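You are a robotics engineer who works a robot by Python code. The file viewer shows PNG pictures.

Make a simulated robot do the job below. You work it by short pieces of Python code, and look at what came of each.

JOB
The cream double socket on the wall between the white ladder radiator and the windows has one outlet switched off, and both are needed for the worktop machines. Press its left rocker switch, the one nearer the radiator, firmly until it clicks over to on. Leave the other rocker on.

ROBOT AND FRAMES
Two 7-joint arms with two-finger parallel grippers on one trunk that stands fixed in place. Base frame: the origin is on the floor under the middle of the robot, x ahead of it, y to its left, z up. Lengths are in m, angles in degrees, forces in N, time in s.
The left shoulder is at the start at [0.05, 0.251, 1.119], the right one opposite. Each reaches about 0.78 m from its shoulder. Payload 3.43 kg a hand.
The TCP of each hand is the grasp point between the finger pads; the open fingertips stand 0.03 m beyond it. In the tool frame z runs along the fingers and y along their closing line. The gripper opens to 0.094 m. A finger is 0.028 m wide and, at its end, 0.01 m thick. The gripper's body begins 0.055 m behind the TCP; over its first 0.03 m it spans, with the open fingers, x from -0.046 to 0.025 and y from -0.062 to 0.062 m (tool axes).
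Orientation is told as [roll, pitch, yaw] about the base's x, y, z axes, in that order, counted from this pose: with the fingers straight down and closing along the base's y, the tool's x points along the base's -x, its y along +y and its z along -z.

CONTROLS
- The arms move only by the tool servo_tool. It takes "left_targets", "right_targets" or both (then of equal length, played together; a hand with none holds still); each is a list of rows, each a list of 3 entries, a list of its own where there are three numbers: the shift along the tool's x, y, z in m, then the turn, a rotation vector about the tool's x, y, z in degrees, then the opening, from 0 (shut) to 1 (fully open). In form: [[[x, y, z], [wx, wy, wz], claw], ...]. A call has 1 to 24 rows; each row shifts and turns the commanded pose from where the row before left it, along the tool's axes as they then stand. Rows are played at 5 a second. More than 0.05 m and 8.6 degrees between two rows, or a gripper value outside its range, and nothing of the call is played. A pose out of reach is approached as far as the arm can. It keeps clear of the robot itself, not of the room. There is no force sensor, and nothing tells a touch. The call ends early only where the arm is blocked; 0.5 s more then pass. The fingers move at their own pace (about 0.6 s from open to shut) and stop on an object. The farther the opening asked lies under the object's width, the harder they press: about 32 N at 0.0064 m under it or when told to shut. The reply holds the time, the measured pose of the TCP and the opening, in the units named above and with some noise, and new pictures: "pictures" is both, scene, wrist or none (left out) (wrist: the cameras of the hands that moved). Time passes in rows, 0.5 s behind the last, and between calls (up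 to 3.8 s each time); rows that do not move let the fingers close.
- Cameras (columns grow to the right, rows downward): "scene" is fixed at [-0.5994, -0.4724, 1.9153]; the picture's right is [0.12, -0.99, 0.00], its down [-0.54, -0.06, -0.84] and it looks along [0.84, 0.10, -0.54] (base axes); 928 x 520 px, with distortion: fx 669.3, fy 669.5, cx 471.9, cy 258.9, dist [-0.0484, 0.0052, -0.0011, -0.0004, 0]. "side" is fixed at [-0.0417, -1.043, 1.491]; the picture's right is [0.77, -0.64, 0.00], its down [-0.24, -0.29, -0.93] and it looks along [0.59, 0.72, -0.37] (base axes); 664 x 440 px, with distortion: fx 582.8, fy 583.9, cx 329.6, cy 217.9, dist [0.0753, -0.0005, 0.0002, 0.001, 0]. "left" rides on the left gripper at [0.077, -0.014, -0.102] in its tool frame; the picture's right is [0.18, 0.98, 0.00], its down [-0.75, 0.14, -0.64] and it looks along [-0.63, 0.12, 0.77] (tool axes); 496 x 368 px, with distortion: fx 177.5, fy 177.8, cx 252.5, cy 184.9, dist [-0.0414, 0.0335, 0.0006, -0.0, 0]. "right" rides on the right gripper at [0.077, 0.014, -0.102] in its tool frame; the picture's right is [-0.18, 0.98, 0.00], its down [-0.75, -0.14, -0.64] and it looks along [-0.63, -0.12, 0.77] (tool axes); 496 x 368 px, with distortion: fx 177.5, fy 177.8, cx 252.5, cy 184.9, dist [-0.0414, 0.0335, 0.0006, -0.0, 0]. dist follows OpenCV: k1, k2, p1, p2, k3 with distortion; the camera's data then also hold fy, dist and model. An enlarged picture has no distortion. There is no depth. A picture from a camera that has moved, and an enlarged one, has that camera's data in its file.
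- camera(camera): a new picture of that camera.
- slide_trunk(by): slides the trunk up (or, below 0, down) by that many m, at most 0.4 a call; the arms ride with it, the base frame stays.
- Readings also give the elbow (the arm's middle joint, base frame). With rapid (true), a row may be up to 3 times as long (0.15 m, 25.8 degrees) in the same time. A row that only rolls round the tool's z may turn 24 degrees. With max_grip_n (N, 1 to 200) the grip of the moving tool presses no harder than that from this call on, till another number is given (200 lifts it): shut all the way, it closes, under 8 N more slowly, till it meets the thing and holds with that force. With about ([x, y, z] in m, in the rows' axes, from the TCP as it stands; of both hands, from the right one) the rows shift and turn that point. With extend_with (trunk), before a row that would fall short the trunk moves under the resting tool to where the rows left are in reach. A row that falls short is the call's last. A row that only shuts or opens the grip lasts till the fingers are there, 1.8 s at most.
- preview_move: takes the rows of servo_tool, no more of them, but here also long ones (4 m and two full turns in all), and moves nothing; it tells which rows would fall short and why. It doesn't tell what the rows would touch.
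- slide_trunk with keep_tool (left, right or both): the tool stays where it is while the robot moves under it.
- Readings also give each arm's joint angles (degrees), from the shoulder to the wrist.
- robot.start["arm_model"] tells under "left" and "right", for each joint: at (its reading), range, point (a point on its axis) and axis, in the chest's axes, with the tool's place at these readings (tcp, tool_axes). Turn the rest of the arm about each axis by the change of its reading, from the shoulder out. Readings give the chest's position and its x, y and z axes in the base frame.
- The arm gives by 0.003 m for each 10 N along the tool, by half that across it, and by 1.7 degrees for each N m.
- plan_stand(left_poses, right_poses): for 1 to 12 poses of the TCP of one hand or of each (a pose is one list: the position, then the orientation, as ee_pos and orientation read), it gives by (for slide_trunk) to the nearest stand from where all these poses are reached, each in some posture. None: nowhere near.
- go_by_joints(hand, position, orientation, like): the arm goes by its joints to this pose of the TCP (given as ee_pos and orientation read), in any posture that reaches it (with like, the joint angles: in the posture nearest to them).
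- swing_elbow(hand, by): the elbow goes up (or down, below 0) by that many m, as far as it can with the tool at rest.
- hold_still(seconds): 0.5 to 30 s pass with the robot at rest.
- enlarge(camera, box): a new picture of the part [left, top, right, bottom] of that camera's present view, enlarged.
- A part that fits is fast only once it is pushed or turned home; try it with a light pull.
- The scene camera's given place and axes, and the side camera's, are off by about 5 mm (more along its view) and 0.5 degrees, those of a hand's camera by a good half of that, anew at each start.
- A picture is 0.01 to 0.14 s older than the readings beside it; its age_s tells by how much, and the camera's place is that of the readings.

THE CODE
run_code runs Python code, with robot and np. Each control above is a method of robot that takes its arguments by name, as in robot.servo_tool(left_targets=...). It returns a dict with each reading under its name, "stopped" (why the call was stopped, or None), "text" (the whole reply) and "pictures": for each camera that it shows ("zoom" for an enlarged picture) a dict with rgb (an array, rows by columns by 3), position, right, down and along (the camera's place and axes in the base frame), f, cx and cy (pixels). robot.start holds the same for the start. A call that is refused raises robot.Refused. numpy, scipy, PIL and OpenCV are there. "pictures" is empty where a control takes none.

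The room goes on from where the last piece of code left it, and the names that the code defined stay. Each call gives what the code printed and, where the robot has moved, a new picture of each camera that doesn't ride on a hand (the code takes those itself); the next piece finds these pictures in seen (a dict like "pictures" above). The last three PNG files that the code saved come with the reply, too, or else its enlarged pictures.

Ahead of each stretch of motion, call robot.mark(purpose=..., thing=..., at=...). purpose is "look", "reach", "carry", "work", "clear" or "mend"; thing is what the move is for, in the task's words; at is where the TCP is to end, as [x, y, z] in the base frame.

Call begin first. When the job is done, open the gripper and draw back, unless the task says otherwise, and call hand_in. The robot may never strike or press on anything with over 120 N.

Request:
begin()

```text
The code runs in /workdir/runs/start0.
time: 0.0
left_ee_pos: [0.3411, -0.0031, 1.3306]
left_orientation: [-0.2, 0.1, 0.1]
left_gripper_width: 0.0939
left_joint angles: [154.8, -7.5, -116.4, 45.0, -21.3, 115.2, -127.2]
left_elbow: [0.1837, 0.191, 1.3786]
right_ee_pos: [0.2305, -0.3332, 1.2999]
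right_orientation: [0.1, 0.0, 0.1]
right_gripper_width: 0.094
right_joint angles: [17.7, 141.5, 23.4, 96.6, -27.9, 115.2, -155.2]
right_elbow: [-0.0059, -0.4317, 1.3496]
trunk travel left (down, up): [-0.335, 0.097]
chest position: [0.0002, -0.0008, 1.1199]
chest axes: [[1.0, 0.0, 0.0], [0.0, 1.0, 0.0], [0.0, 0.0, 1.0]]
at 0 s; pictures: scene, side
```

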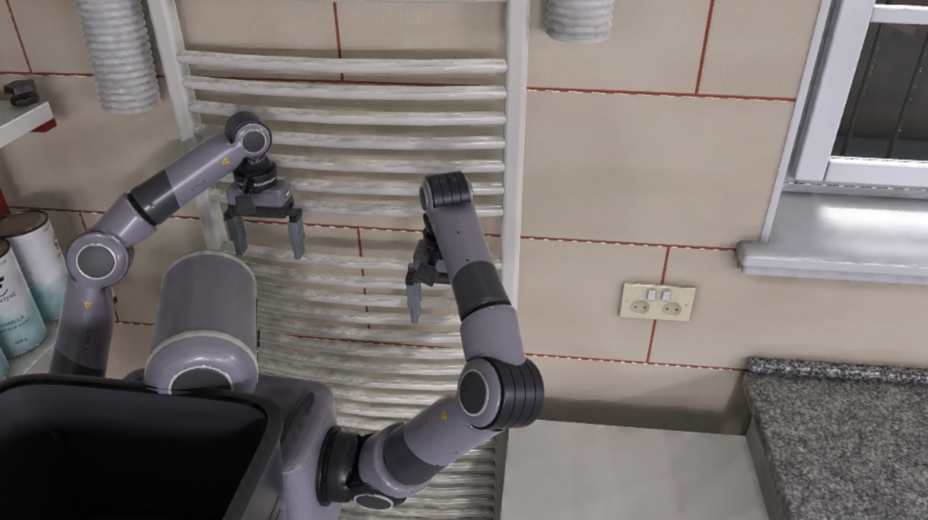

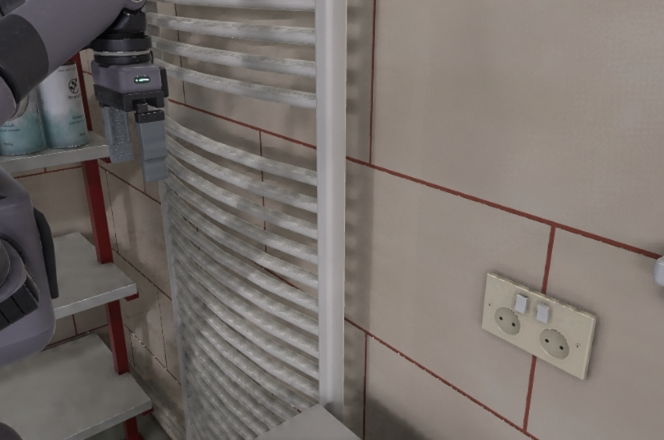

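```python
from PIL import Image
import json
print({k:(v if k!='pictures' else None) for k,v in robot.start.items() if k!='text'})
z1=robot.enlarge(camera='scene',box=[608,265,708,335])
z2=robot.enlarge(camera='side',box=[470,260,610,390])
for i,z in enumerate([z1,z2]):
    p=z['pictures']['zoom']
    print({k:v for k,v in p.items() if k!='rgb'},p['rgb'].shape)
    Image.fromarray(p['rgb']).save(f'z{i}.png')
```

```text
{'stopped': None, 'time': 0.0, 'left_ee_pos': [0.3411, -0.0031, 1.3306], 'left_orientation': [-0.2, 0.1, 0.1], 'left_gripper_width': 0.0939, 'left_joint angles': [154.8, -7.5, -116.4, 45.0, -21.3, 115.2, -127.2], 'left_elbow': [0.1837, 0.191, 1.3786], 'right_ee_pos': [0.2305, -0.3332, 1.2999], 'right_orientation': [0.1, 0.0, 0.1], 'right_gripper_width': 0.094, 'right_joint angles': [17.7, 141.5, 23.4, 96.6, -27.9, 115.2, -155.2], 'right_elbow': [-0.0059, -0.4317, 1.3496], 'trunk travel left (down, up)': [-0.335, 0.097], 'chest position': [0.0002, -0.0008, 1.1199], 'chest axes': [[1.0, 0.0, 0.0], [0.0, 1.0, 0.0], [0.0, 0.0, 1.0]], 'pictures': None, 'arm_model': {'left': {'at': [154.76, -7.49, -116.37, 44.97, -21.34, 115.16, -127.18], 'range': [[-66.0, 170.0], [-23.0, 147.0], [-147.0, 147.0], [2.0, 144.0], [-164.0, 164.0], [-115.0, 115.0], [-172.0, 172.0]], 'point': [[0.05, 0.1867, 0.0], [0.05, 0.2511, 0.0], [0.0877, 0.2395, 0.0801], [0.1829, 0.1946, 0.261], [0.2343, 0.139, 0.3171], [0.3416, -0.002, 0.4005], [0.3416, -0.0021, 0.3455]], 'axis': [[0.0, -1.0, 0.0], [-0.9045, 0.0, 0.4264], [-0.4228, 0.1303, -0.8968], [0.8351, 0.4403, -0.3297], [-0.5478, 0.72, -0.4261], [0.796, 0.6053, -0.0005], [-0.0002, 0.0011, 1.0]], 'slides': [False, False, False, False, False, False, False], 'tcp': [0.3416, -0.0023, 0.2105], 'tool_axes': [[-1.0, -0.0013, -0.0002], [-0.0013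, 1.0, -0.0011], [0.0002, -0.0011, -1.0]]}, 'right': {'at': [17.7, 141.47, 23.44, 96.61, -27.9, 115.16, -155.18], 'range': [[-66.0, 170.0], [-23.0, 147.0], [-147.0, 147.0], [2.0, 144.0], [-164.0, 164.0], [-115.0, 115.0], [-172.0, 172.0]], 'point': [[0.05, -0.1867, 0.0], [0.05, -0.2511, 0.0], [0.0288, -0.3068, 0.0665], [-0.0048, -0.4303, 0.2321], [0.068, -0.4069, 0.2873], [0.2287, -0.3323, 0.3707], [0.2287, -0.3323, 0.3157]], 'axis': [[0.0, -1.0, 0.0], [-0.9527, 0.0, -0.304], [-0.2378, -0.623, 0.7452], [-0.5527, 0.7177, 0.4236], [0.8208, 0.3808, 0.4257], [-0.421, 0.9071, 0.0002], [0.0005, 0.0005, -1.0]], 'slides': [False, False, False, False, False, False, False], 'tcp': [0.2288, -0.3322, 0.1807], 'tool_axes': [[-1.0, -0.0013, -0.0005], [-0.0013, 1.0, 0.0005], [0.0005, 0.0005, -1.0]]}}}
{'position': array([-0.5994, -0.4724,  1.9153]), 'right': array([ 0.1193, -0.9929,  0.    ]), 'down': array([-0.5354, -0.0644, -0.8421]), 'along': array([ 0.8361,  0.1005, -0.5393]), 'f': 4916.8, 'cx': -910.7, 'cy': -45.2, 'age_s': 0.033} (518, 928, 3)
{'position': array([-0.0417, -1.043 ,  1.491 ]), 'right': array([ 0.7711, -0.6367,  0.    ]), 'down': array([-0.2375, -0.2876, -0.9279]), 'along': array([ 0.5908,  0.7155, -0.373 ]), 'f': 1996.4, 'cx': -377.3, 'cy': -141.4, 'age_s': 0.039} (441, 664, 3)
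at 0 s; pictures: z0.png, z1.png
```

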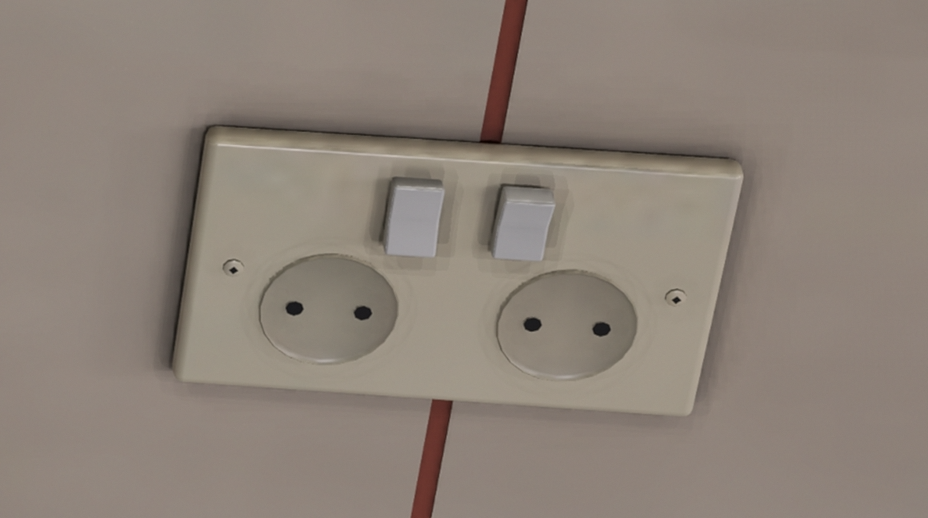

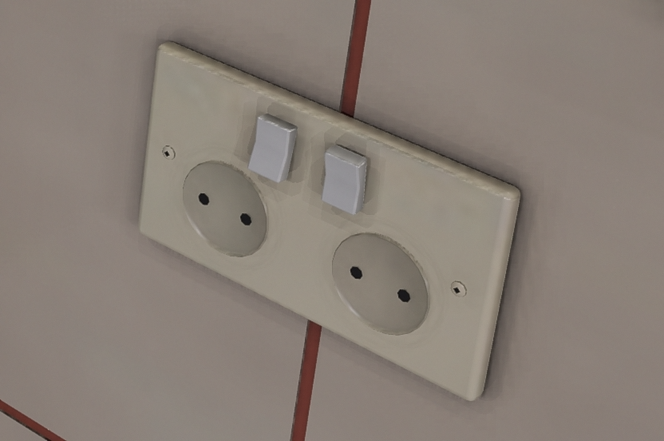

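```python
Z=[z1['pictures']['zoom'],z2['pictures']['zoom']]
def ray(p,u,v):
    d=np.array(p['along'])+np.array(p['right'])*(u-p['cx'])/p['f']+np.array(p['down'])*(v-p['cy'])/p['f']
    return np.array(p['position']),d/np.linalg.norm(d)
def tri(rays):
    A=np.zeros((3,3));b=np.zeros(3)
    for o,d in rays:
        M=np.eye(3)-np.outer(d,d);A+=M;b+=M@o
    x=np.linalg.solve(A,b)
    return x,[float(np.linalg.norm(np.cross(x-o,d))) for o,d in rays]
def proj(p,X):
    d=np.array(X)-p['position']
    z=d@p['along']
    return np.array([p['cx']+p['f']*(d@p['right'])/z,p['cy']+p['f']*(d@p['down'])/z])
pts={'screwL':((233,269),(168,153)),'screwR':((676,298),(459,289)),'h1':((294,308),(203.5,199)),'h2':((362.5,313),(246,219)),'h3':((532,324),(356,273)),'h4':((601,329),(404,296)),
'Lrock_tl':((393,184),(259,119)),'Lrock_tr':((443,188),(292,131)),'Lrock_bl':((386,253),(248,168)),'Lrock_br':((436,256),(280,182))}
for k,(a,b) in pts.items():
    x,e=tri([ray(Z[0],*a),ray(Z[1],*b)]);print(k,x.round(4),np.round(e,4))
za=robot.enlarge(camera='scene',box=[640,283,680,308])['pictures']['zoom']
zb=robot.enlarge(camera='side',box=[505,285,560,330])['pictures']['zoom']
Image.fromarray(za['rgb']).save('a.png');Image.fromarray(zb['rgb']).save('b.png')
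```

```text
screwL [ 0.5478 -0.6584  1.097 ] [0.0015 0.0015]
screwR [ 0.5457 -0.7792  1.0991] [0.0014 0.0014]
h1 [ 0.547  -0.6767  1.0855] [0.0015 0.0015]
h2 [ 0.5468 -0.6956  1.0858] [0.0016 0.0016]
h3 [ 0.5458 -0.742   1.0865] [0.0013 0.0013]
h4 [ 0.5455 -0.7608  1.0867] [0.0014 0.0014]
Lrock_tl [ 0.5441 -0.6973  1.131 ] [0.0006 0.0006]
Lrock_tr [ 0.5439 -0.7108  1.1316] [0.0011 0.0011]
Lrock_bl [ 0.5398 -0.6978  1.1116] [0.0014 0.0014]
Lrock_br [ 0.5396 -0.7113  1.112 ] [0.0014 0.0014]
at 0 s; pictures: a.png, b.png
```

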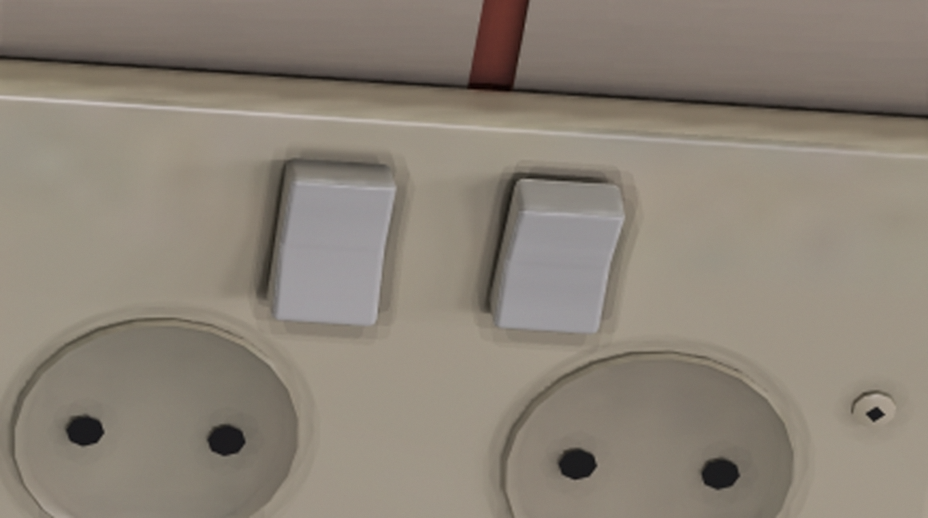

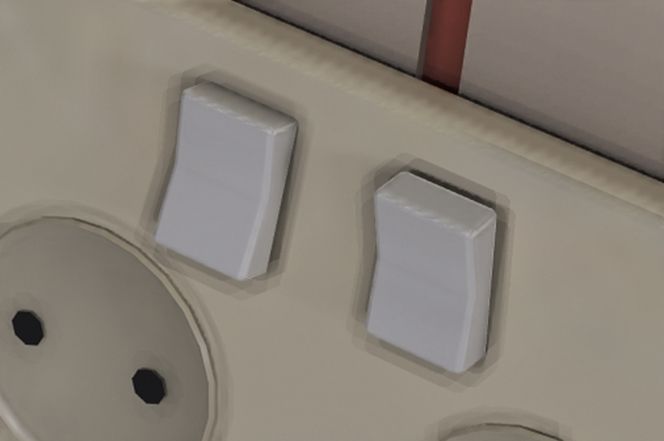

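```python
f1=robot.enlarge(camera='side',box=[85,90,195,195])['pictures']['zoom']
f2=robot.enlarge(camera='scene',box=[210,180,330,270])['pictures']['zoom']
c=robot.camera(camera='right')['pictures']['right']
Image.fromarray(f1['rgb']).save('a.png');Image.fromarray(f2['rgb']).save('b.png');Image.fromarray(c['rgb']).save('c.png')
print({k:v for k,v in c.items() if k!='rgb'})
S=robot.start['pictures']
def hitx(p,u,v,x):
    o,d=ray(p,u,v);return o+d*(x-o[0])/d[0]
for n,(u,v) in dict(top=(640,427),wt=(760,370),rad=(515,250),sill=(740,255)).items(): print(n,hitx(S['scene'],u,v,0.555).round(3))
print(tri([ray(S['scene'],512,300),ray(S['side'],331,290)]))
```

```text
{'position': array([ 0.1517, -0.3195,  1.4015]), 'right': array([1.816e-01, 9.833e-01, 6.000e-04]), 'down': array([ 0.7539, -0.1397,  0.642 ]), 'along': array([ 0.6315, -0.1161, -0.7667]), 'f': 177.5, 'cx': 252.5, 'cy': 184.9, 'fy': 177.8, 'dist': array([-0.0414,  0.0335,  0.0006, -0.    ,  0.    ]), 'model': 'radial', 'age_s': 0.027}
top [ 0.555 -0.733  0.731]
wt [ 0.555 -0.96   0.934]
rad [ 0.555 -0.422  1.199]
sill [ 0.555 -0.859  1.22 ]
(array([ 0.48927958, -0.42504082,  1.07765642]), [0.035434858299629966, 0.03543485829963018])
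at 0 s; pictures: a.png, b.png, c.png
```

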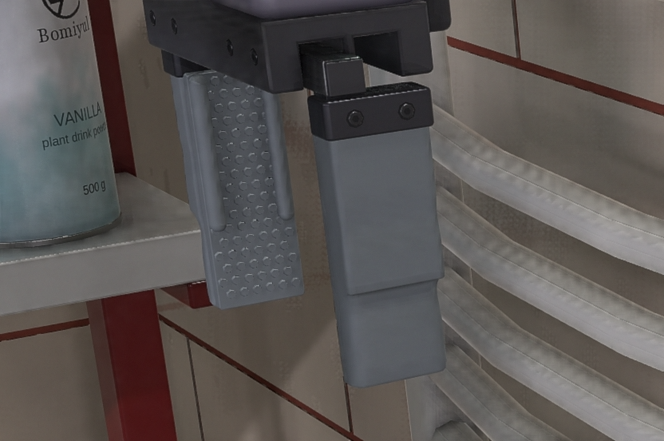

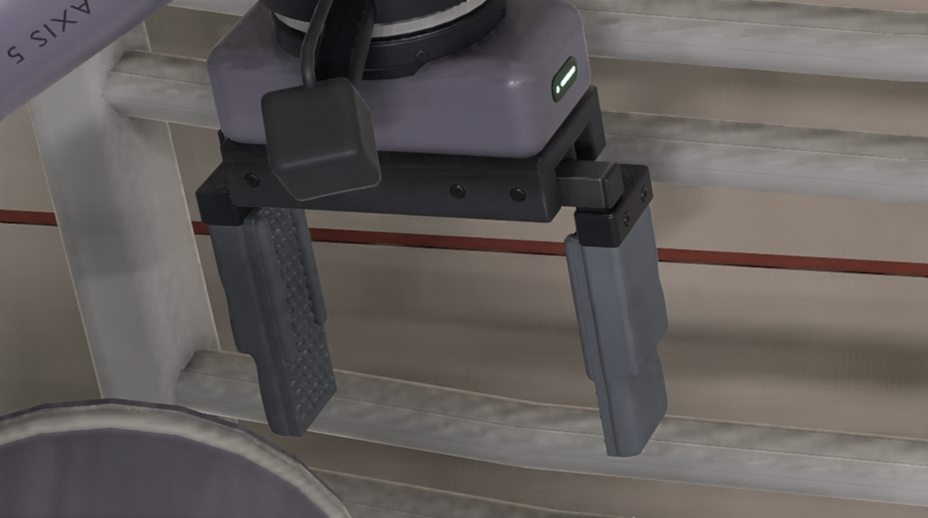

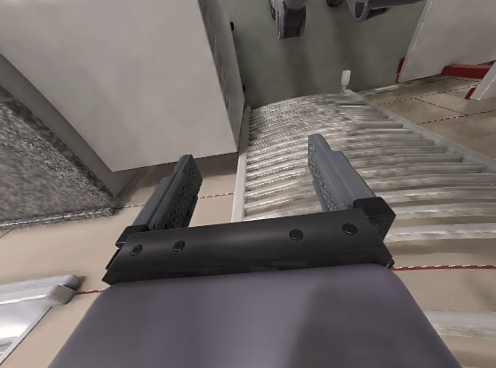

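```python
from scipy.spatial.transform import Rotation as Rot, Slerp
R0=np.diag([-1.,1,-1])
def Rof(o): return Rot.from_euler('xyz',o,degrees=True).as_matrix()@R0
def rows_for(p,R,poses,claws):
    rows=[]
    for (q,Q),c in zip(poses,claws):
        rows.append([(R.T@(q-p)).tolist(),Rot.from_matrix(R.T@Q).as_rotvec(degrees=True).tolist(),float(c)])
        p,R=q,Q
    return rows
def interp(p,R,q,Q,n,ease=True):
    sl=Slerp([0,1],Rot.from_matrix([R,Q]))
    t=np.arange(1,n+1)/n
    if ease: t=0.5*t+0.5*(0.5-0.5*np.cos(np.pi*t))
    return [(p+(q-p)*s,sl(s).as_matrix()) for s in t]
pc=np.array(robot.start['right_ee_pos']);Rc=Rof(robot.start['right_orientation'])
edge=np.array([-0.014,0,0.03])
T=np.array([0.540,-0.7035,1.1155])
for yaw in [0,-8,-15]:
  for pitch in [-75]:
    Q=Rof([0,pitch,yaw])
    q=T-Q@edge
    st=q-np.array([0.075,0,0])
    poses=interp(pc,Rc,st,Q,15)+interp(st,Q,q+[0.012,0,0],Q,4)
    rows=rows_for(pc,Rc,poses,[0]*19)
    r=robot.preview_move(right_targets=rows)
    print(yaw,pitch,q.round(4),r['text'])
```

```text
0 -75 [ 0.5074 -0.7035  1.1097] right hand would fall short: row 8, 9, 10, 11, 12, 13, 14, 15 (row 8: joint 7 at its end (1 is at the shoulder); short by 0.006 m and 1.0 degrees; another posture of the arm reaches the last pose; with extend_with the robot looks for a place from which the rows are in reach)
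-8 -75 [ 0.5077 -0.699   1.1097] right hand would fall short: row 10, 11, 12, 13, 14, 15 (row 10: joint 7 at its end (1 is at the shoulder); short by 0.038 m and 6.0 degrees; another posture of the arm reaches the last pose; with extend_with the robot looks for a place from which the rows are in reach)
-15 -75 [ 0.5085 -0.6951  1.1097] right hand would fall short: row 12, 13, 14 (row 12: joint 7 at its end (1 is at the shoulder); short by 0.028 m and 5.0 degrees; another posture of the arm reaches the last pose; with extend_with the robot looks for a place from which the rows are in reach)
at 0 s; pictures: scene, side
```

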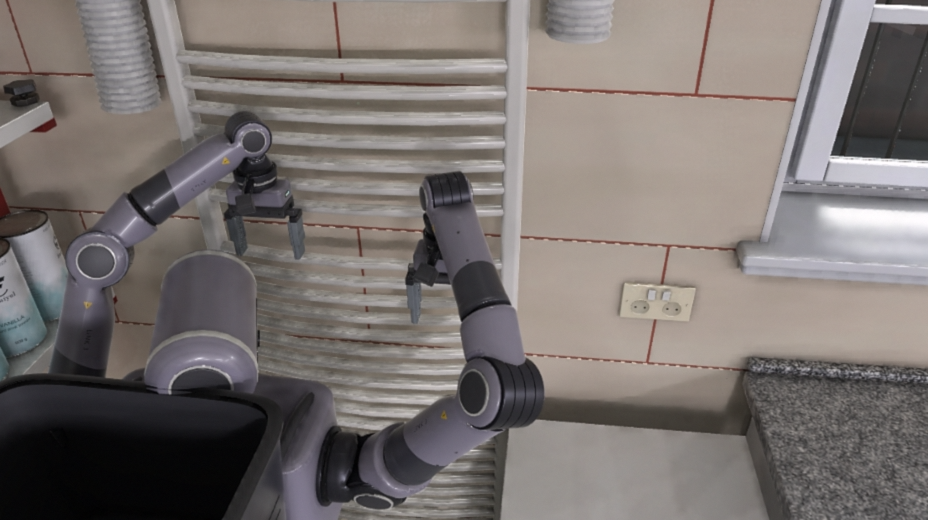

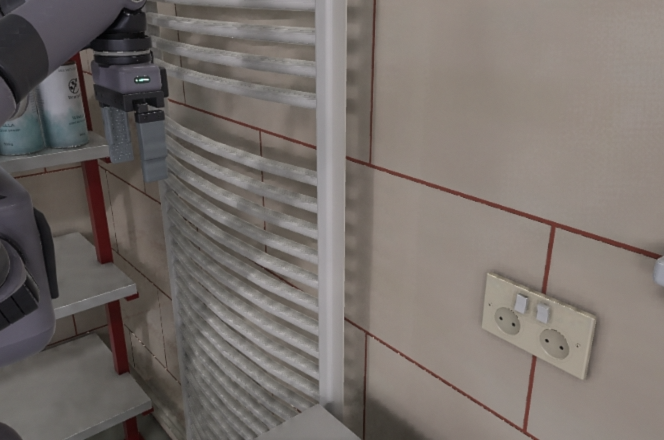

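```python
def Rz(a): return Rot.from_euler('z',a,degrees=True).as_matrix()
for roll,edge in [(90,np.array([0,0.010,0.03])),(180,np.array([0.014,0,0.03]))]:
 for yaw in [0,-5,-10]:
  for pitch in [-75]:
    Q=Rof([0,pitch,yaw])@Rz(roll-0.01)
    q=T-Q@edge
    st=q-np.array([0.06,0,0])
    n=19 if roll==90 else 20
    poses=interp(pc,Rc,st,Q,n)+interp(st,Q,q+[0.012,0,0],Q,4)
    rows=rows_for(pc,Rc,poses,[0]*len(poses))
    try:
        r=robot.preview_move(right_targets=rows)
        print(roll,yaw,pitch,q.round(4),r['text'])
    except Exception as e: print(e)
print(r)
```

```text
90 0 -75 [ 0.5084 -0.7035  1.1136] every row is in reach
90 -5 -75 [ 0.5086 -0.7008  1.1136] every row is in reach
90 -10 -75 [ 0.5089 -0.698   1.1136] every row is in reach
180 0 -75 [ 0.5074 -0.7035  1.1097] right hand would fall short: row 4, 5, 6, 7, 8, 9, 10, 11, 12, 13, 14, 15, 16, 17, 18, 19, 20, 21, 22, 23, 24 (row 4: joint 6, 7 at its end (1 is at the shoulder); short by 0.019 m and 7.0 degrees; another posture of the arm reaches the last pose; with extend_with the robot looks for a place from which the rows are in reach)
180 -5 -75 [ 0.5075 -0.7007  1.1097] right hand would fall short: row 4, 5, 6, 7, 8, 9, 10, 11, 12, 13, 14, 15, 16, 17, 18, 19, 20, 21, 22, 23, 24 (row 4: joint 6, 7 at its end (1 is at the shoulder); short by 0.019 m and 7.0 degrees; another posture of the arm reaches the last pose; with extend_with the robot looks for a place from which the rows are in reach)
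180 -10 -75 [ 0.5079 -0.6978  1.1097] right hand would fall short: row 4, 5, 6, 7, 8, 9, 10, 11, 12, 13, 14, 15, 16, 17, 18, 19, 20, 21, 22, 23, 24 (row 4: joint 6, 7 at its end (1 is at the shoulder); short by 0.02 m and 7.0 degrees; another posture of the arm reaches the last pose; with extend_with the robot looks for a place from which the rows are in reach)
{'stopped': None, 'text': 'right hand would fall short: row 4, 5, 6, 7, 8, 9, 10, 11, 12, 13, 14, 15, 16, 17, 18, 19, 20, 21, 22, 23, 24 (row 4: joint 6, 7 at its end (1 is at the shoulder); short by 0.02 m and 7.0 degrees; another posture of the arm reaches the last pose; with extend_with the robot looks for a place from which the rows are in reach)', 'right hand would fall short': 'row 4, 5, 6, 7, 8, 9, 10, 11, 12, 13, 14, 15, 16, 17, 18, 19, 20, 21, 22, 23, 24 (row 4: joint 6, 7 at its end (1 is at the shoulder); short by 0.02 m and 7.0 degrees; another posture of the arm reaches the last pose; with extend_with the robot looks for a place from which the rows are in reach)', 'pictures': {}}
at 0 s; pictures: scene, side
```

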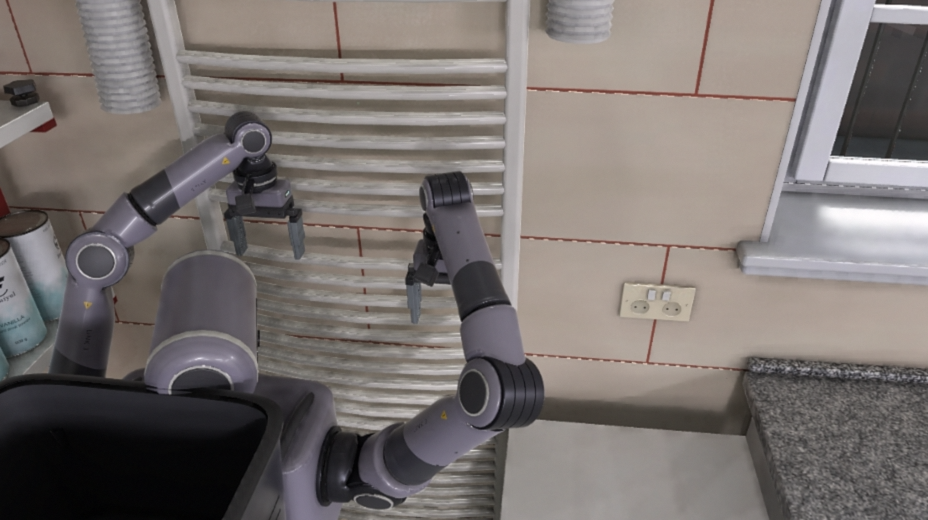

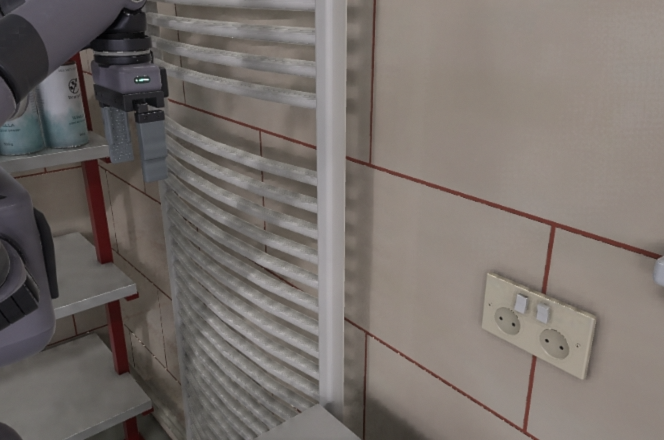

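```python
edge=np.array([0,0.010,0.03])
Q=Rof([0,-75,0])@Rz(90)
print(Q.round(3))
T=np.array([0.540,-0.702,1.1155])
st=T-Q@edge-np.array([0.05,0,0])
n=18
poses=interp(pc,Rc,st,Q,n)
rows=rows_for(pc,Rc,poses,np.clip(1-np.arange(1,n+1)/10,0,1))
print(max(np.linalg.norm(r[0]) for r in rows),max(np.linalg.norm(r[1]) for r in rows))
pv=robot.preview_move(right_targets=rows)['text'];print(pv)
if 'every row' in pv and Q[2,1]>0.9:
    robot.mark(purpose='reach',thing='left rocker switch of the cream double socket',at=st.tolist())
    r=robot.servo_tool(right_targets=rows,pictures='wrist')
    print(r['text'],st)
    pc,Rc=st,Q
    w=r['pictures']['right'];Image.fromarray(w['rgb']).save('a.png')
```

```text
[[-0.     0.259  0.966]
 [ 1.     0.     0.   ]
 [-0.     0.966 -0.259]]
0.033593229820899045 7.956737588382372
every row is in reach
time: 4.1
left_ee_pos: [0.3411, -0.003, 1.3307]
left_orientation: [-0.2, 0.1, 0.1]
left_gripper_width: 0.0939
left_joint angles: [154.7, -7.6, -116.4, 44.7, -21.4, 115.4, -127.2]
left_elbow: [0.182, 0.1947, 1.3817]
right_ee_pos: [0.4564, -0.7018, 1.1136]
right_orientation: [74.9, -0.2, -90.1]
right_gripper_width: 0.0002
right_joint angles: [68.7, 98.4, -64.3, 69.6, -35.6, 34.3, -145.8]
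right_elbow: [0.0297, -0.5461, 1.135]
right joints allow a turn about the tool's z of: [360.0, -30.0]
trunk travel left (down, up): [-0.335, 0.097]
chest position: [0.0002, -0.0001, 1.1185]
chest axes: [[1.0, 0.0, 0.0], [0.0, 1.0, 0.0], [0.0, 0.0, 1.0]] [ 0.45843403 -0.702       1.11360531]
at 4 s; pictures: scene, side, a.png
```

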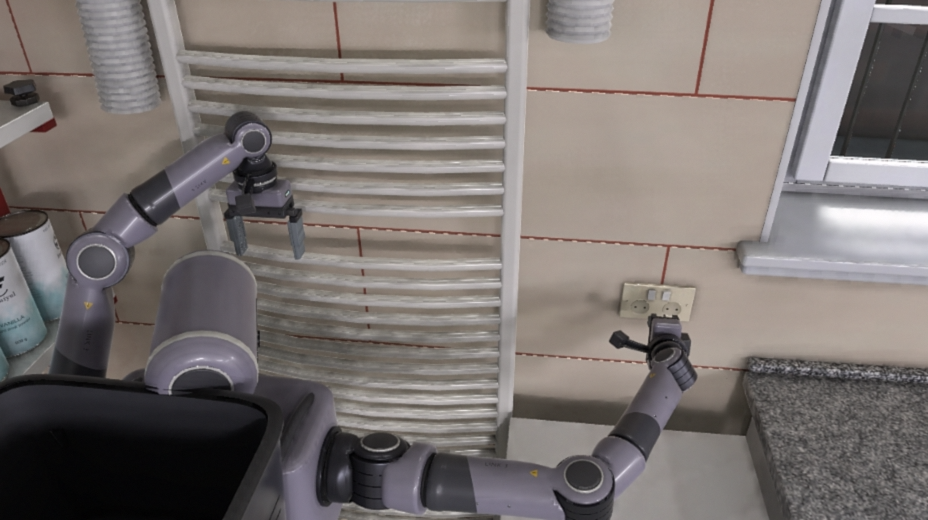

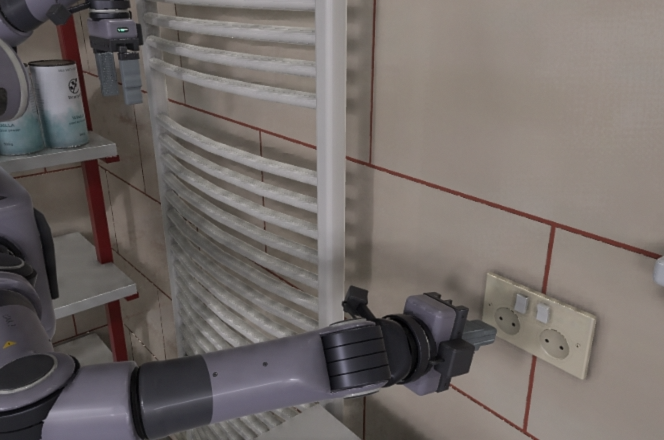

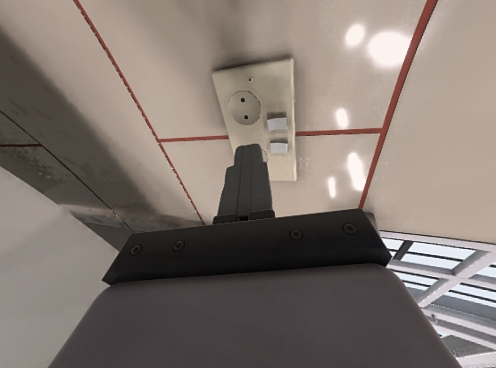

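```python
wz=robot.enlarge(camera='right',box=[205,65,325,185])['pictures']['zoom']
sz=robot.enlarge(camera='side',box=[455,275,575,365])['pictures']['zoom']
cz=robot.enlarge(camera='scene',box=[608,275,708,345])['pictures']['zoom']
for n_,p in zip('abc',[wz,sz,cz]):
    Image.fromarray(p['rgb']).resize((p['rgb'].shape[1]*2,p['rgb'].shape[0]*2),Image.BICUBIC).save(n_+'.png') if n_!='c' else Image.fromarray(p['rgb']).save('c.png')
    print({k:v for k,v in p.items() if k!='rgb'},p['rgb'].shape)
pm=np.array(r['right_ee_pos']);Rm=Rof(r['right_orientation'])
for p in [wz,sz]:
    print([ (sx,sy,(2*proj(p,pm+Rm@np.array([sx*0.014,sy*0.01,0.03]))).round(0).tolist()) for sx in (1,-1) for sy in (1,-1)])
P3={k:tri([ray(Z[0],*a),ray(Z[1],*b)])[0] for k,(a,b) in pts.items()}
for k,x in P3.items(): print(k,(2*proj(wz,x)).round(0))
```

```text
{'position': array([ 0.3616, -0.6247,  1.1537]), 'right': array([ 0.255 , -0.1797,  0.95  ]), 'down': array([-0.6575, -0.7527,  0.0341]), 'along': array([ 0.709 , -0.6334, -0.3101]), 'f': 538.6, 'cx': 209.5, 'cy': 368.5, 'age_s': 0.036} (369, 496, 3)
{'position': array([-0.0417, -1.043 ,  1.491 ]), 'right': array([ 0.7711, -0.6367,  0.    ]), 'down': array([-0.2375, -0.2876, -0.9279]), 'along': array([ 0.5908,  0.7155, -0.373 ]), 'f': 2873.1, 'cx': -570.5, 'cy': -277.1, 'age_s': 0.048} (441, 664, 3)
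{'position': array([-0.5994, -0.4724,  1.9153]), 'right': array([ 0.1193, -0.9929,  0.    ]), 'down': array([-0.5354, -0.0644, -0.8421]), 'along': array([ 0.8361,  0.1005, -0.5393]), 'f': 4911.0, 'cx': -909.3, 'cy': -118.7, 'age_s': 0.042} (518, 928, 3)
[(1, 1, [474.0, 456.0]), (1, -1, [326.0, 482.0]), (-1, 1, [502.0, 630.0]), (-1, -1, [370.0, 651.0])]
[(1, 1, [341.0, 426.0]), (1, -1, [300.0, 575.0]), (-1, 1, [533.0, 521.0]), (-1, -1, [490.0, 674.0])]
screwL [417. 113.]
screwR [519. 708.]
h1 [372. 243.]
h2 [394. 351.]
h3 [439. 569.]
h4 [454. 643.]
Lrock_tl [644. 347.]
Lrock_tr [650. 422.]
Lrock_bl [527. 368.]
Lrock_br [537. 441.]
at 4 s; pictures: a.png, b.png, c.png
```

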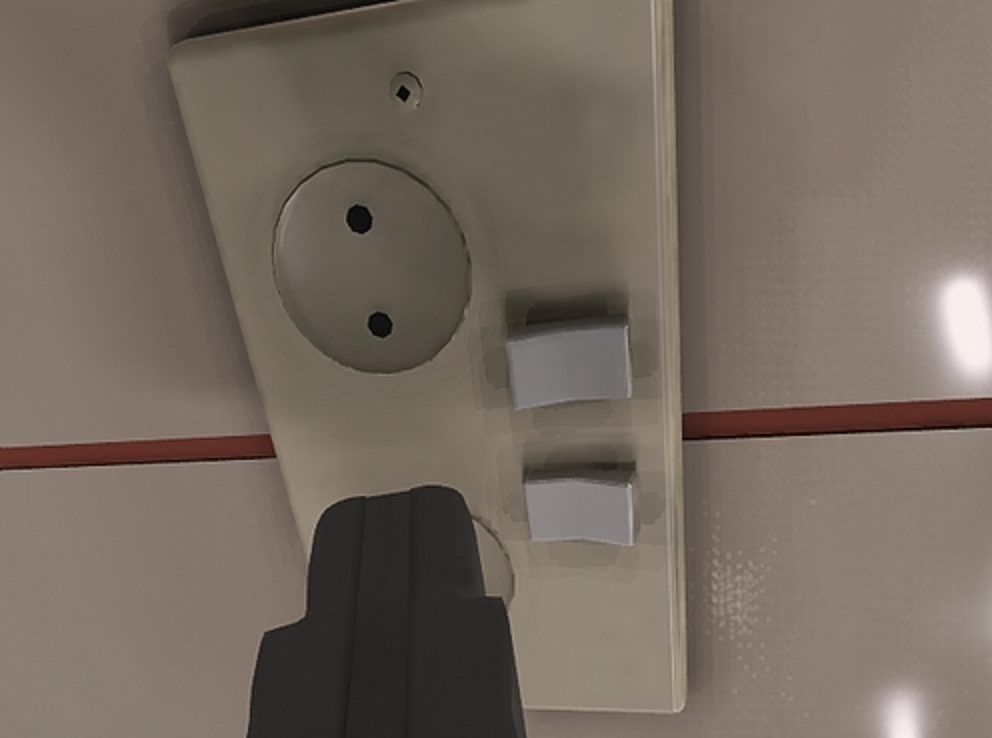

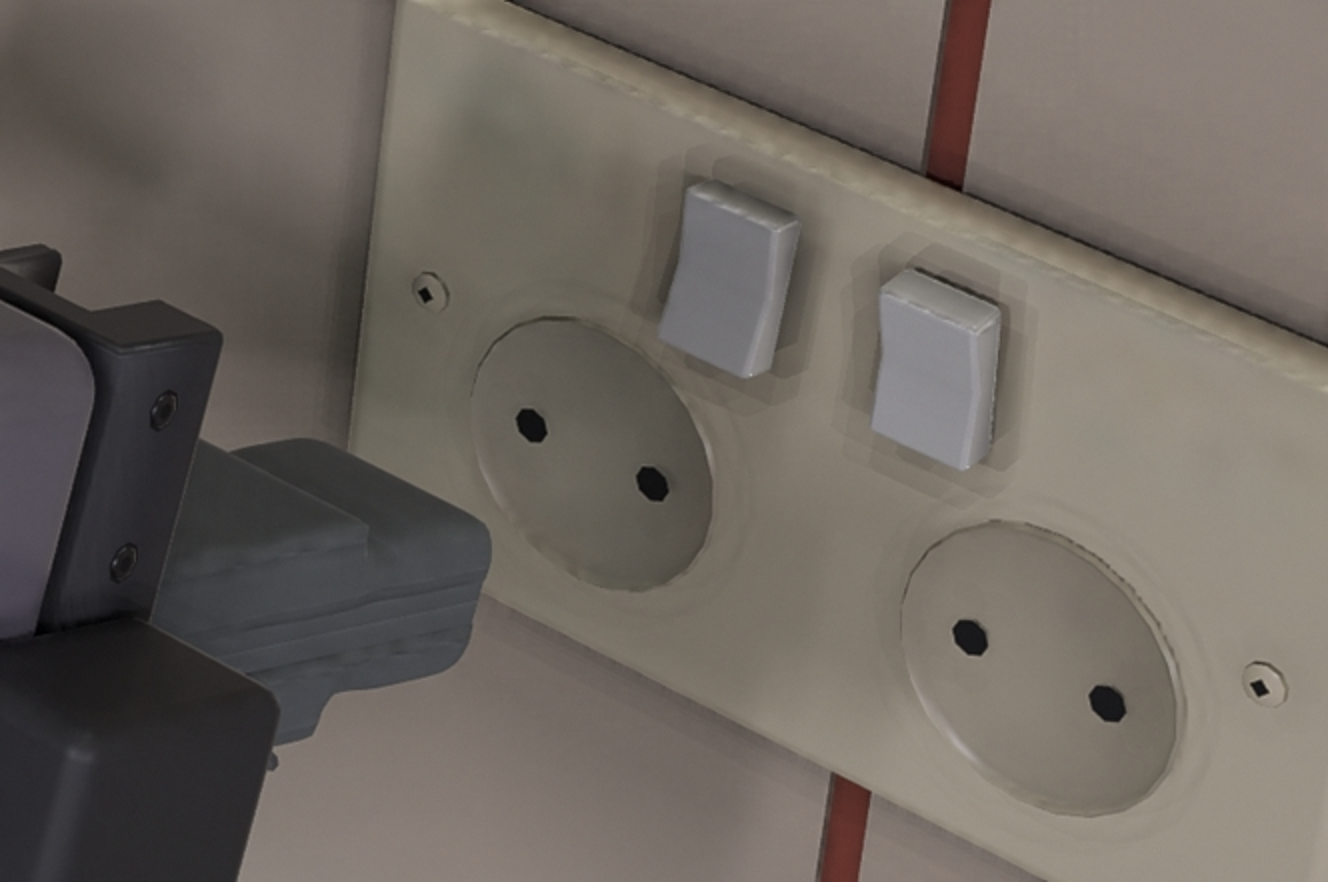

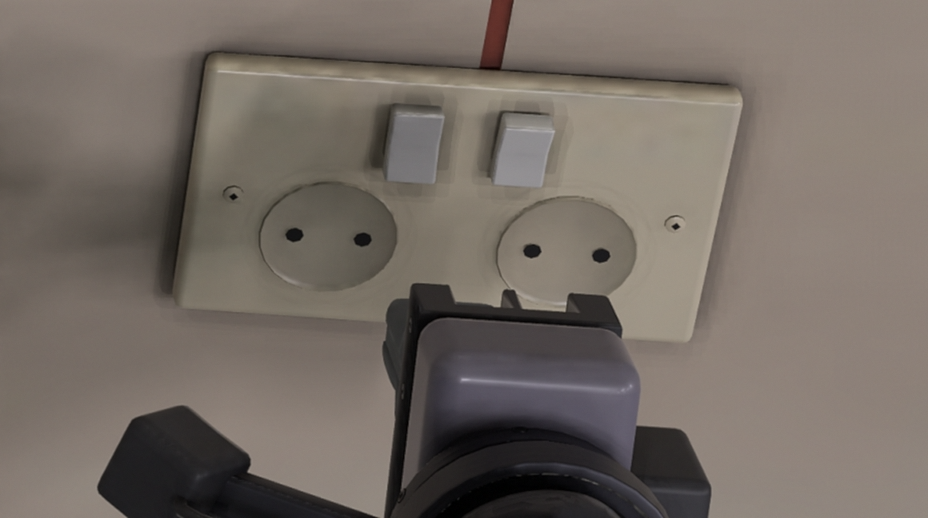

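```python
ob={'screwL':((403,93),(426,295),(233,196)),'h1':((359,218),(531,425),(294,234)),'h2':((380,324),(653,484),(362.5,239)),
'bl':((507,341),(659,337),(387,180)),'br':((516,408),(745,378),(435,183)),'tl':((627,325),(688,192),(393,114)),'tr':((632,397),(778,232),(443,116)),
'Rbl':((525,480),(872,428),(494,184)),'Rtl':((631,476),(880,291),(503,126)),
'tipUL':((457,490),(305,442),(392,302))}
X={}
for k,(a,b,c) in ob.items():
    rs=[ray(wz,a[0]/2,a[1]/2),ray(sz,b[0]/2,b[1]/2),ray(cz,*c)]
    x,e=tri(rs[:2]);x3,e3=tri(rs);x2,_=tri(rs[1:]);X[k]=(x,x3,x2)
    print(k,x.round(4),np.round(e,4),x3.round(4),np.round(e3,4),x2.round(4))
print('kin tipUL',pm+Rm@np.array([0.014,0.01,0.03]))
for i in range(3): print('bl - tip',(X['bl'][i]-X['tipUL'][i]).round(4), 'tool',(Rm.T@(X['tipUL'][i]-pm)).round(4))
```

```text
screwL [ 0.5524 -0.6558  1.0945] [0.0007 0.0007] [ 0.5496 -0.6571  1.0952] [0.0015 0.0017 0.0021] [ 0.5473 -0.6584  1.097 ]
h1 [ 0.5528 -0.6737  1.0826] [0.0007 0.0007] [ 0.5502 -0.6751  1.0833] [0.0018 0.0016 0.0025] [ 0.5471 -0.6767  1.0856]
h2 [ 0.5531 -0.6925  1.0824] [0.0007 0.0007] [ 0.5507 -0.6939  1.0829] [0.0019 0.0017 0.0028] [ 0.5468 -0.6956  1.0857]
bl [ 0.5461 -0.6948  1.108 ] [0.0009 0.0009] [ 0.5439 -0.6963  1.1084] [0.002  0.0019 0.0028] [ 0.5394 -0.698   1.1117]
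br [ 0.5462 -0.7074  1.1079] [0.0008 0.0008] [ 0.5442 -0.7091  1.1083] [0.0022 0.0019 0.0032] [ 0.5389 -0.711   1.112 ]
tl [ 0.5486 -0.6947  1.1285] [0.0008 0.0008] [ 0.5467 -0.6959  1.1287] [0.0015 0.0017 0.0023] [ 0.543  -0.6973  1.1313]
tr [ 0.5486 -0.7078  1.1286] [0.0007 0.0007] [ 0.547  -0.7091  1.1288] [0.0017 0.0015 0.0025] [ 0.5426 -0.7107  1.1318]
Rbl [ 0.5494 -0.7237  1.1071] [0.0008 0.0008] [ 0.5474 -0.7255  1.1073] [0.0023 0.002  0.0035] [ 0.5414 -0.7274  1.1114]
Rtl [ 0.5476 -0.723   1.1275] [0.0004 0.0004] [ 0.5459 -0.7247  1.1277] [0.0022 0.0016 0.0032] [ 0.5401 -0.7266  1.1315]
tipUL [ 0.4803 -0.6882  1.1155] [0.0007 0.0007] [ 0.4785 -0.6899  1.1156] [0.0021 0.0019 0.0033] [ 0.474  -0.6918  1.1188]
kin tipUL [ 0.48799362 -0.68784878  1.11539071]
bl - tip [ 0.0658 -0.0066 -0.0074] tool [0.0136 0.0081 0.0226]
bl - tip [ 0.0654 -0.0064 -0.0072] tool [0.0119 0.0077 0.0208]
bl - tip [ 0.0654 -0.0062 -0.0071] tool [0.01   0.0096 0.0156]
at 4 s; pictures: none, as the robot has not moved
```

```python
dx=np.cumsum([0.014,0.020,0.016,0.009,0.005,0.003,0.003,0.002])
dz=-0.0028*np.clip(dx/0.045,0,1)
poses=[(pc+np.array([a,0,b]),Rc) for a,b in zip(dx,dz)]
rows=rows_for(pc,Rc,poses,[0]*len(poses))
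pv=robot.preview_move(right_targets=rows)['text'];print(pv)
if 'every row' in pv:
    robot.mark(purpose='work',thing='left rocker switch of the cream double socket',at=poses[-1][0].tolist())
    r=robot.servo_tool(right_targets=rows)
    pc=poses[-1][0]
    print(r['text'],pc,'expected measured',pm+[dx[-1],0,dz[-1]])
    wz2=robot.enlarge(camera='right',box=[215,95,335,185])['pictures']['zoom']
    sz2=robot.enlarge(camera='side',box=[495,280,565,335])['pictures']['zoom']
    for n_,p in zip('ab',[wz2,sz2]):
        Image.fromarray(p['rgb']).resize((int(p['rgb'].shape[1]*1.6),int(p['rgb'].shape[0]*1.6)),Image.BICUBIC).save(n_+'.png')
```

```text
every row is in reach
time: 6.0
left_ee_pos: [0.3409, -0.0038, 1.3305]
left_orientation: [-0.2, 0.0, 0.1]
left_gripper_width: 0.0939
left_joint angles: [154.7, -7.6, -116.3, 44.6, -21.4, 115.4, -127.2]
left_elbow: [0.182, 0.1947, 1.3817]
right_ee_pos: [0.5241, -0.7016, 1.1091]
right_orientation: [74.7, -0.3, -89.7]
right_gripper_width: 0.0002
right_joint angles: [71.6, 82.7, -57.2, 54.5, -51.1, 39.4, -141.1]
right_elbow: [0.1064, -0.5424, 1.1159]
right joints allow a turn about the tool's z of: [310.0, -30.0]
trunk travel left (down, up): [-0.335, 0.097]
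chest position: [-0.0005, -0.0001, 1.118]
chest axes: [[1.0, 0.0, 0.0012], [0.0, 1.0, -0.0001], [-0.0012, 0.0001, 1.0]] [ 0.53043403 -0.702       1.11080531] expected measured [ 0.5284 -0.7018  1.1108]
at 6 s; pictures: scene, side, a.png, b.png
```

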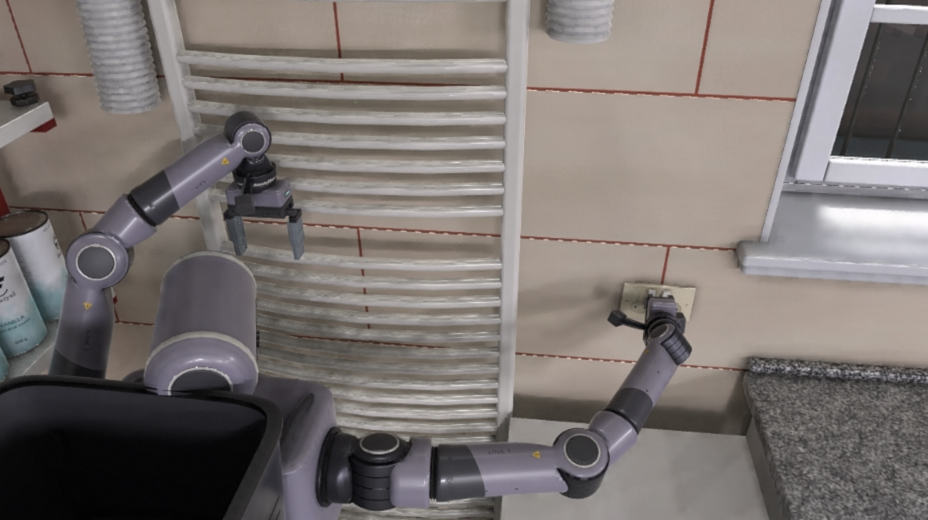

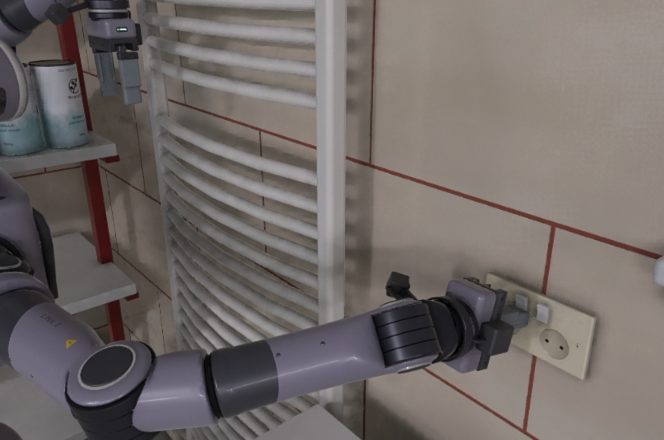

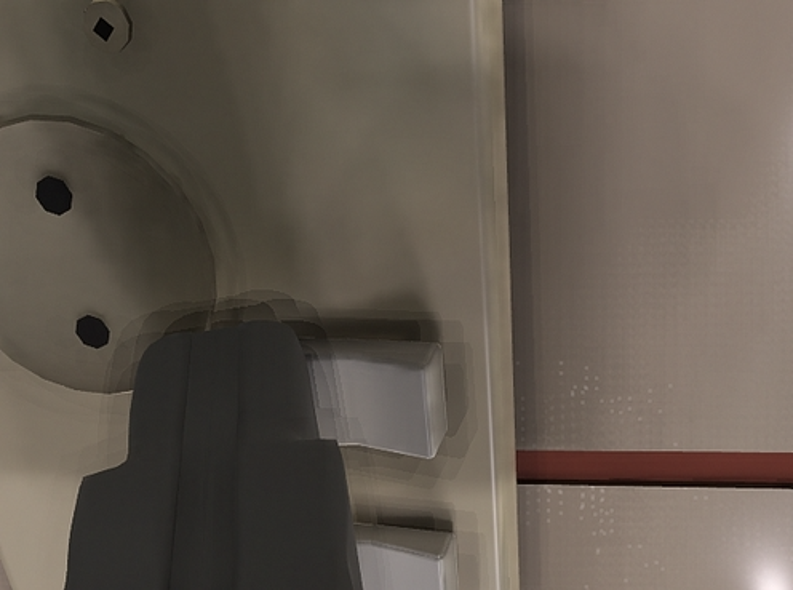

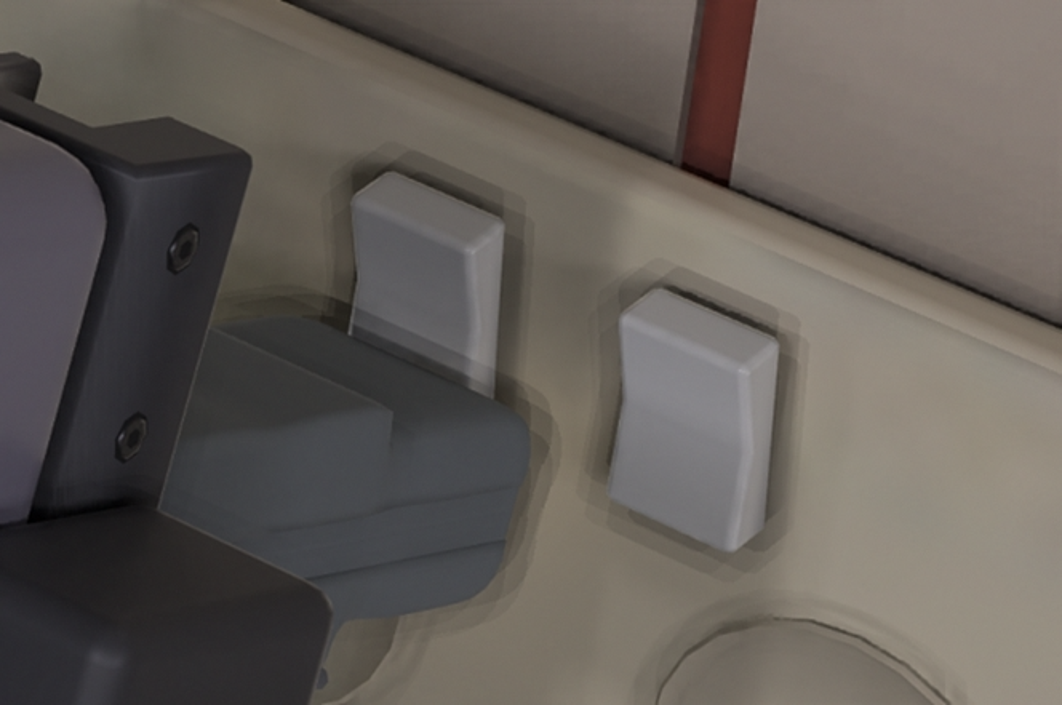

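```python
d=np.cumsum([0.010,0.022,0.030,0.030,0.020,0.008])
poses=[(pc+np.array([-a,0,0]),Rc) for a in d]
rows=rows_for(pc,Rc,poses,[0,0,0.35,0.7,1,1])
pv=robot.preview_move(right_targets=rows)['text'];print(pv)
if 'every row' in pv:
    robot.mark(purpose='clear',thing='left rocker switch of the cream double socket',at=poses[-1][0].tolist())
    r=robot.servo_tool(right_targets=rows)
    pc=poses[-1][0]
    print(r['text'])
    za2=robot.enlarge(camera='scene',box=[640,283,680,308])['pictures']['zoom']
    zb2=robot.enlarge(camera='side',box=[505,285,560,330])['pictures']['zoom']
    Image.fromarray(za2['rgb']).save('a.png');Image.fromarray(zb2['rgb']).save('b.png')
```

```text
every row is in reach
time: 7.6
left_ee_pos: [0.342, -0.0023, 1.3299]
left_orientation: [-0.2, 0.1, 0.1]
left_gripper_width: 0.0939
left_joint angles: [154.7, -7.6, -116.3, 44.6, -21.4, 115.4, -127.2]
left_elbow: [0.182, 0.1947, 1.3817]
right_ee_pos: [0.4081, -0.7015, 1.111]
right_orientation: [75.1, -0.3, -90.2]
right_gripper_width: 0.0939
right_joint angles: [68.6, 107.8, -69.8, 76.9, -23.8, 33.2, -153.8]
right_elbow: [-0.0176, -0.5382, 1.1503]
right joints allow a turn about the tool's z of: [360.0, -30.0]
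trunk travel left (down, up): [-0.335, 0.097]
chest position: [-0.0004, 0.0001, 1.1182]
chest axes: [[1.0, -0.0001, -0.0001], [0.0001, 1.0, 0.0], [0.0001, 0.0, 1.0]]
at 8 s; pictures: scene, side, a.png, b.png
```

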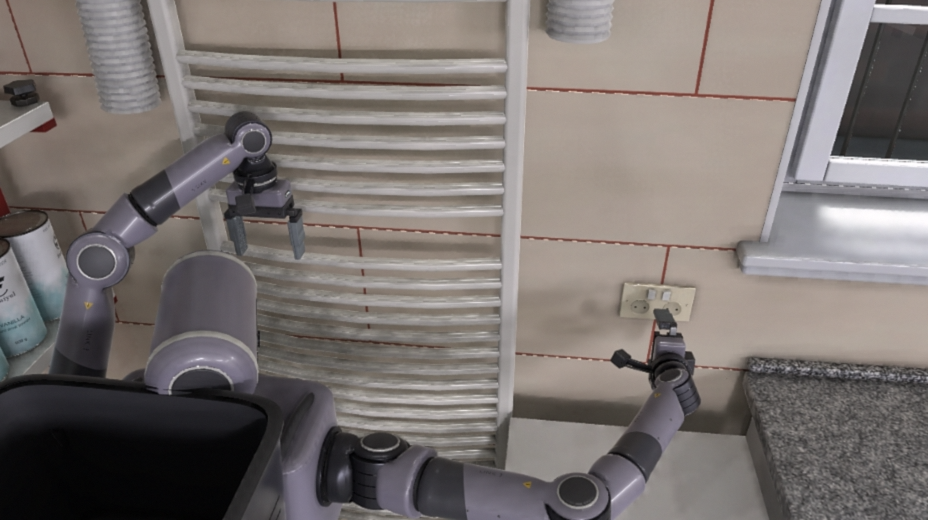

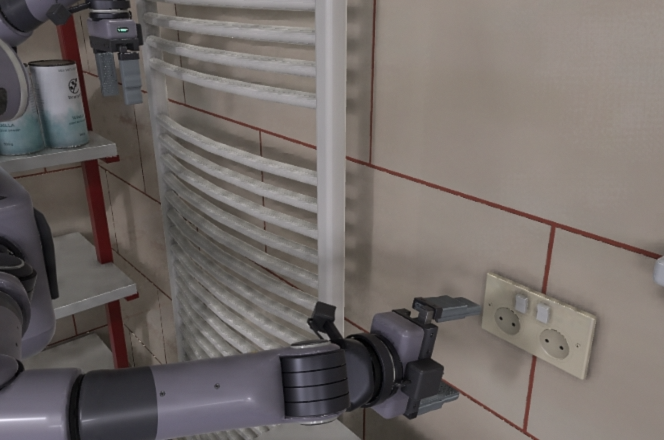

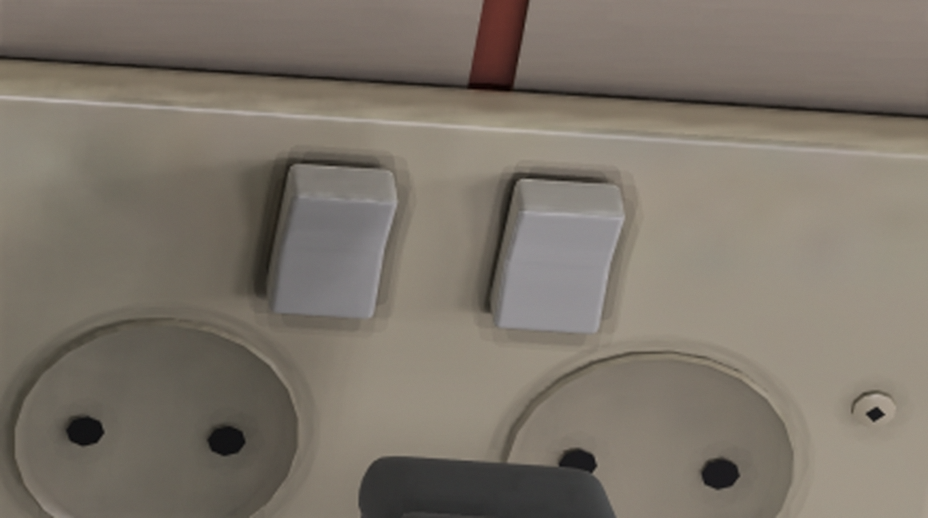

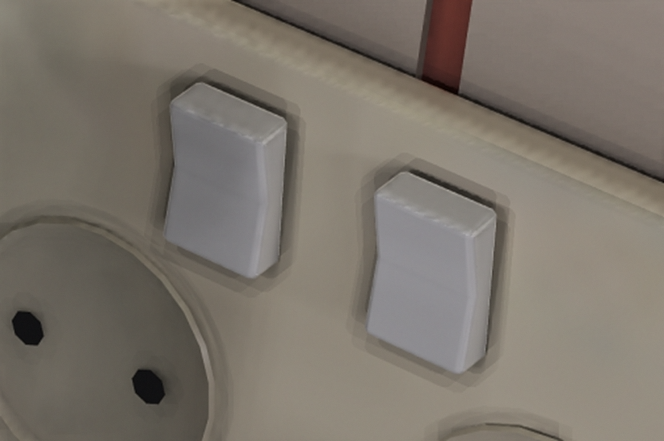

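Request:
hand_in()

```text
Handed in.
```

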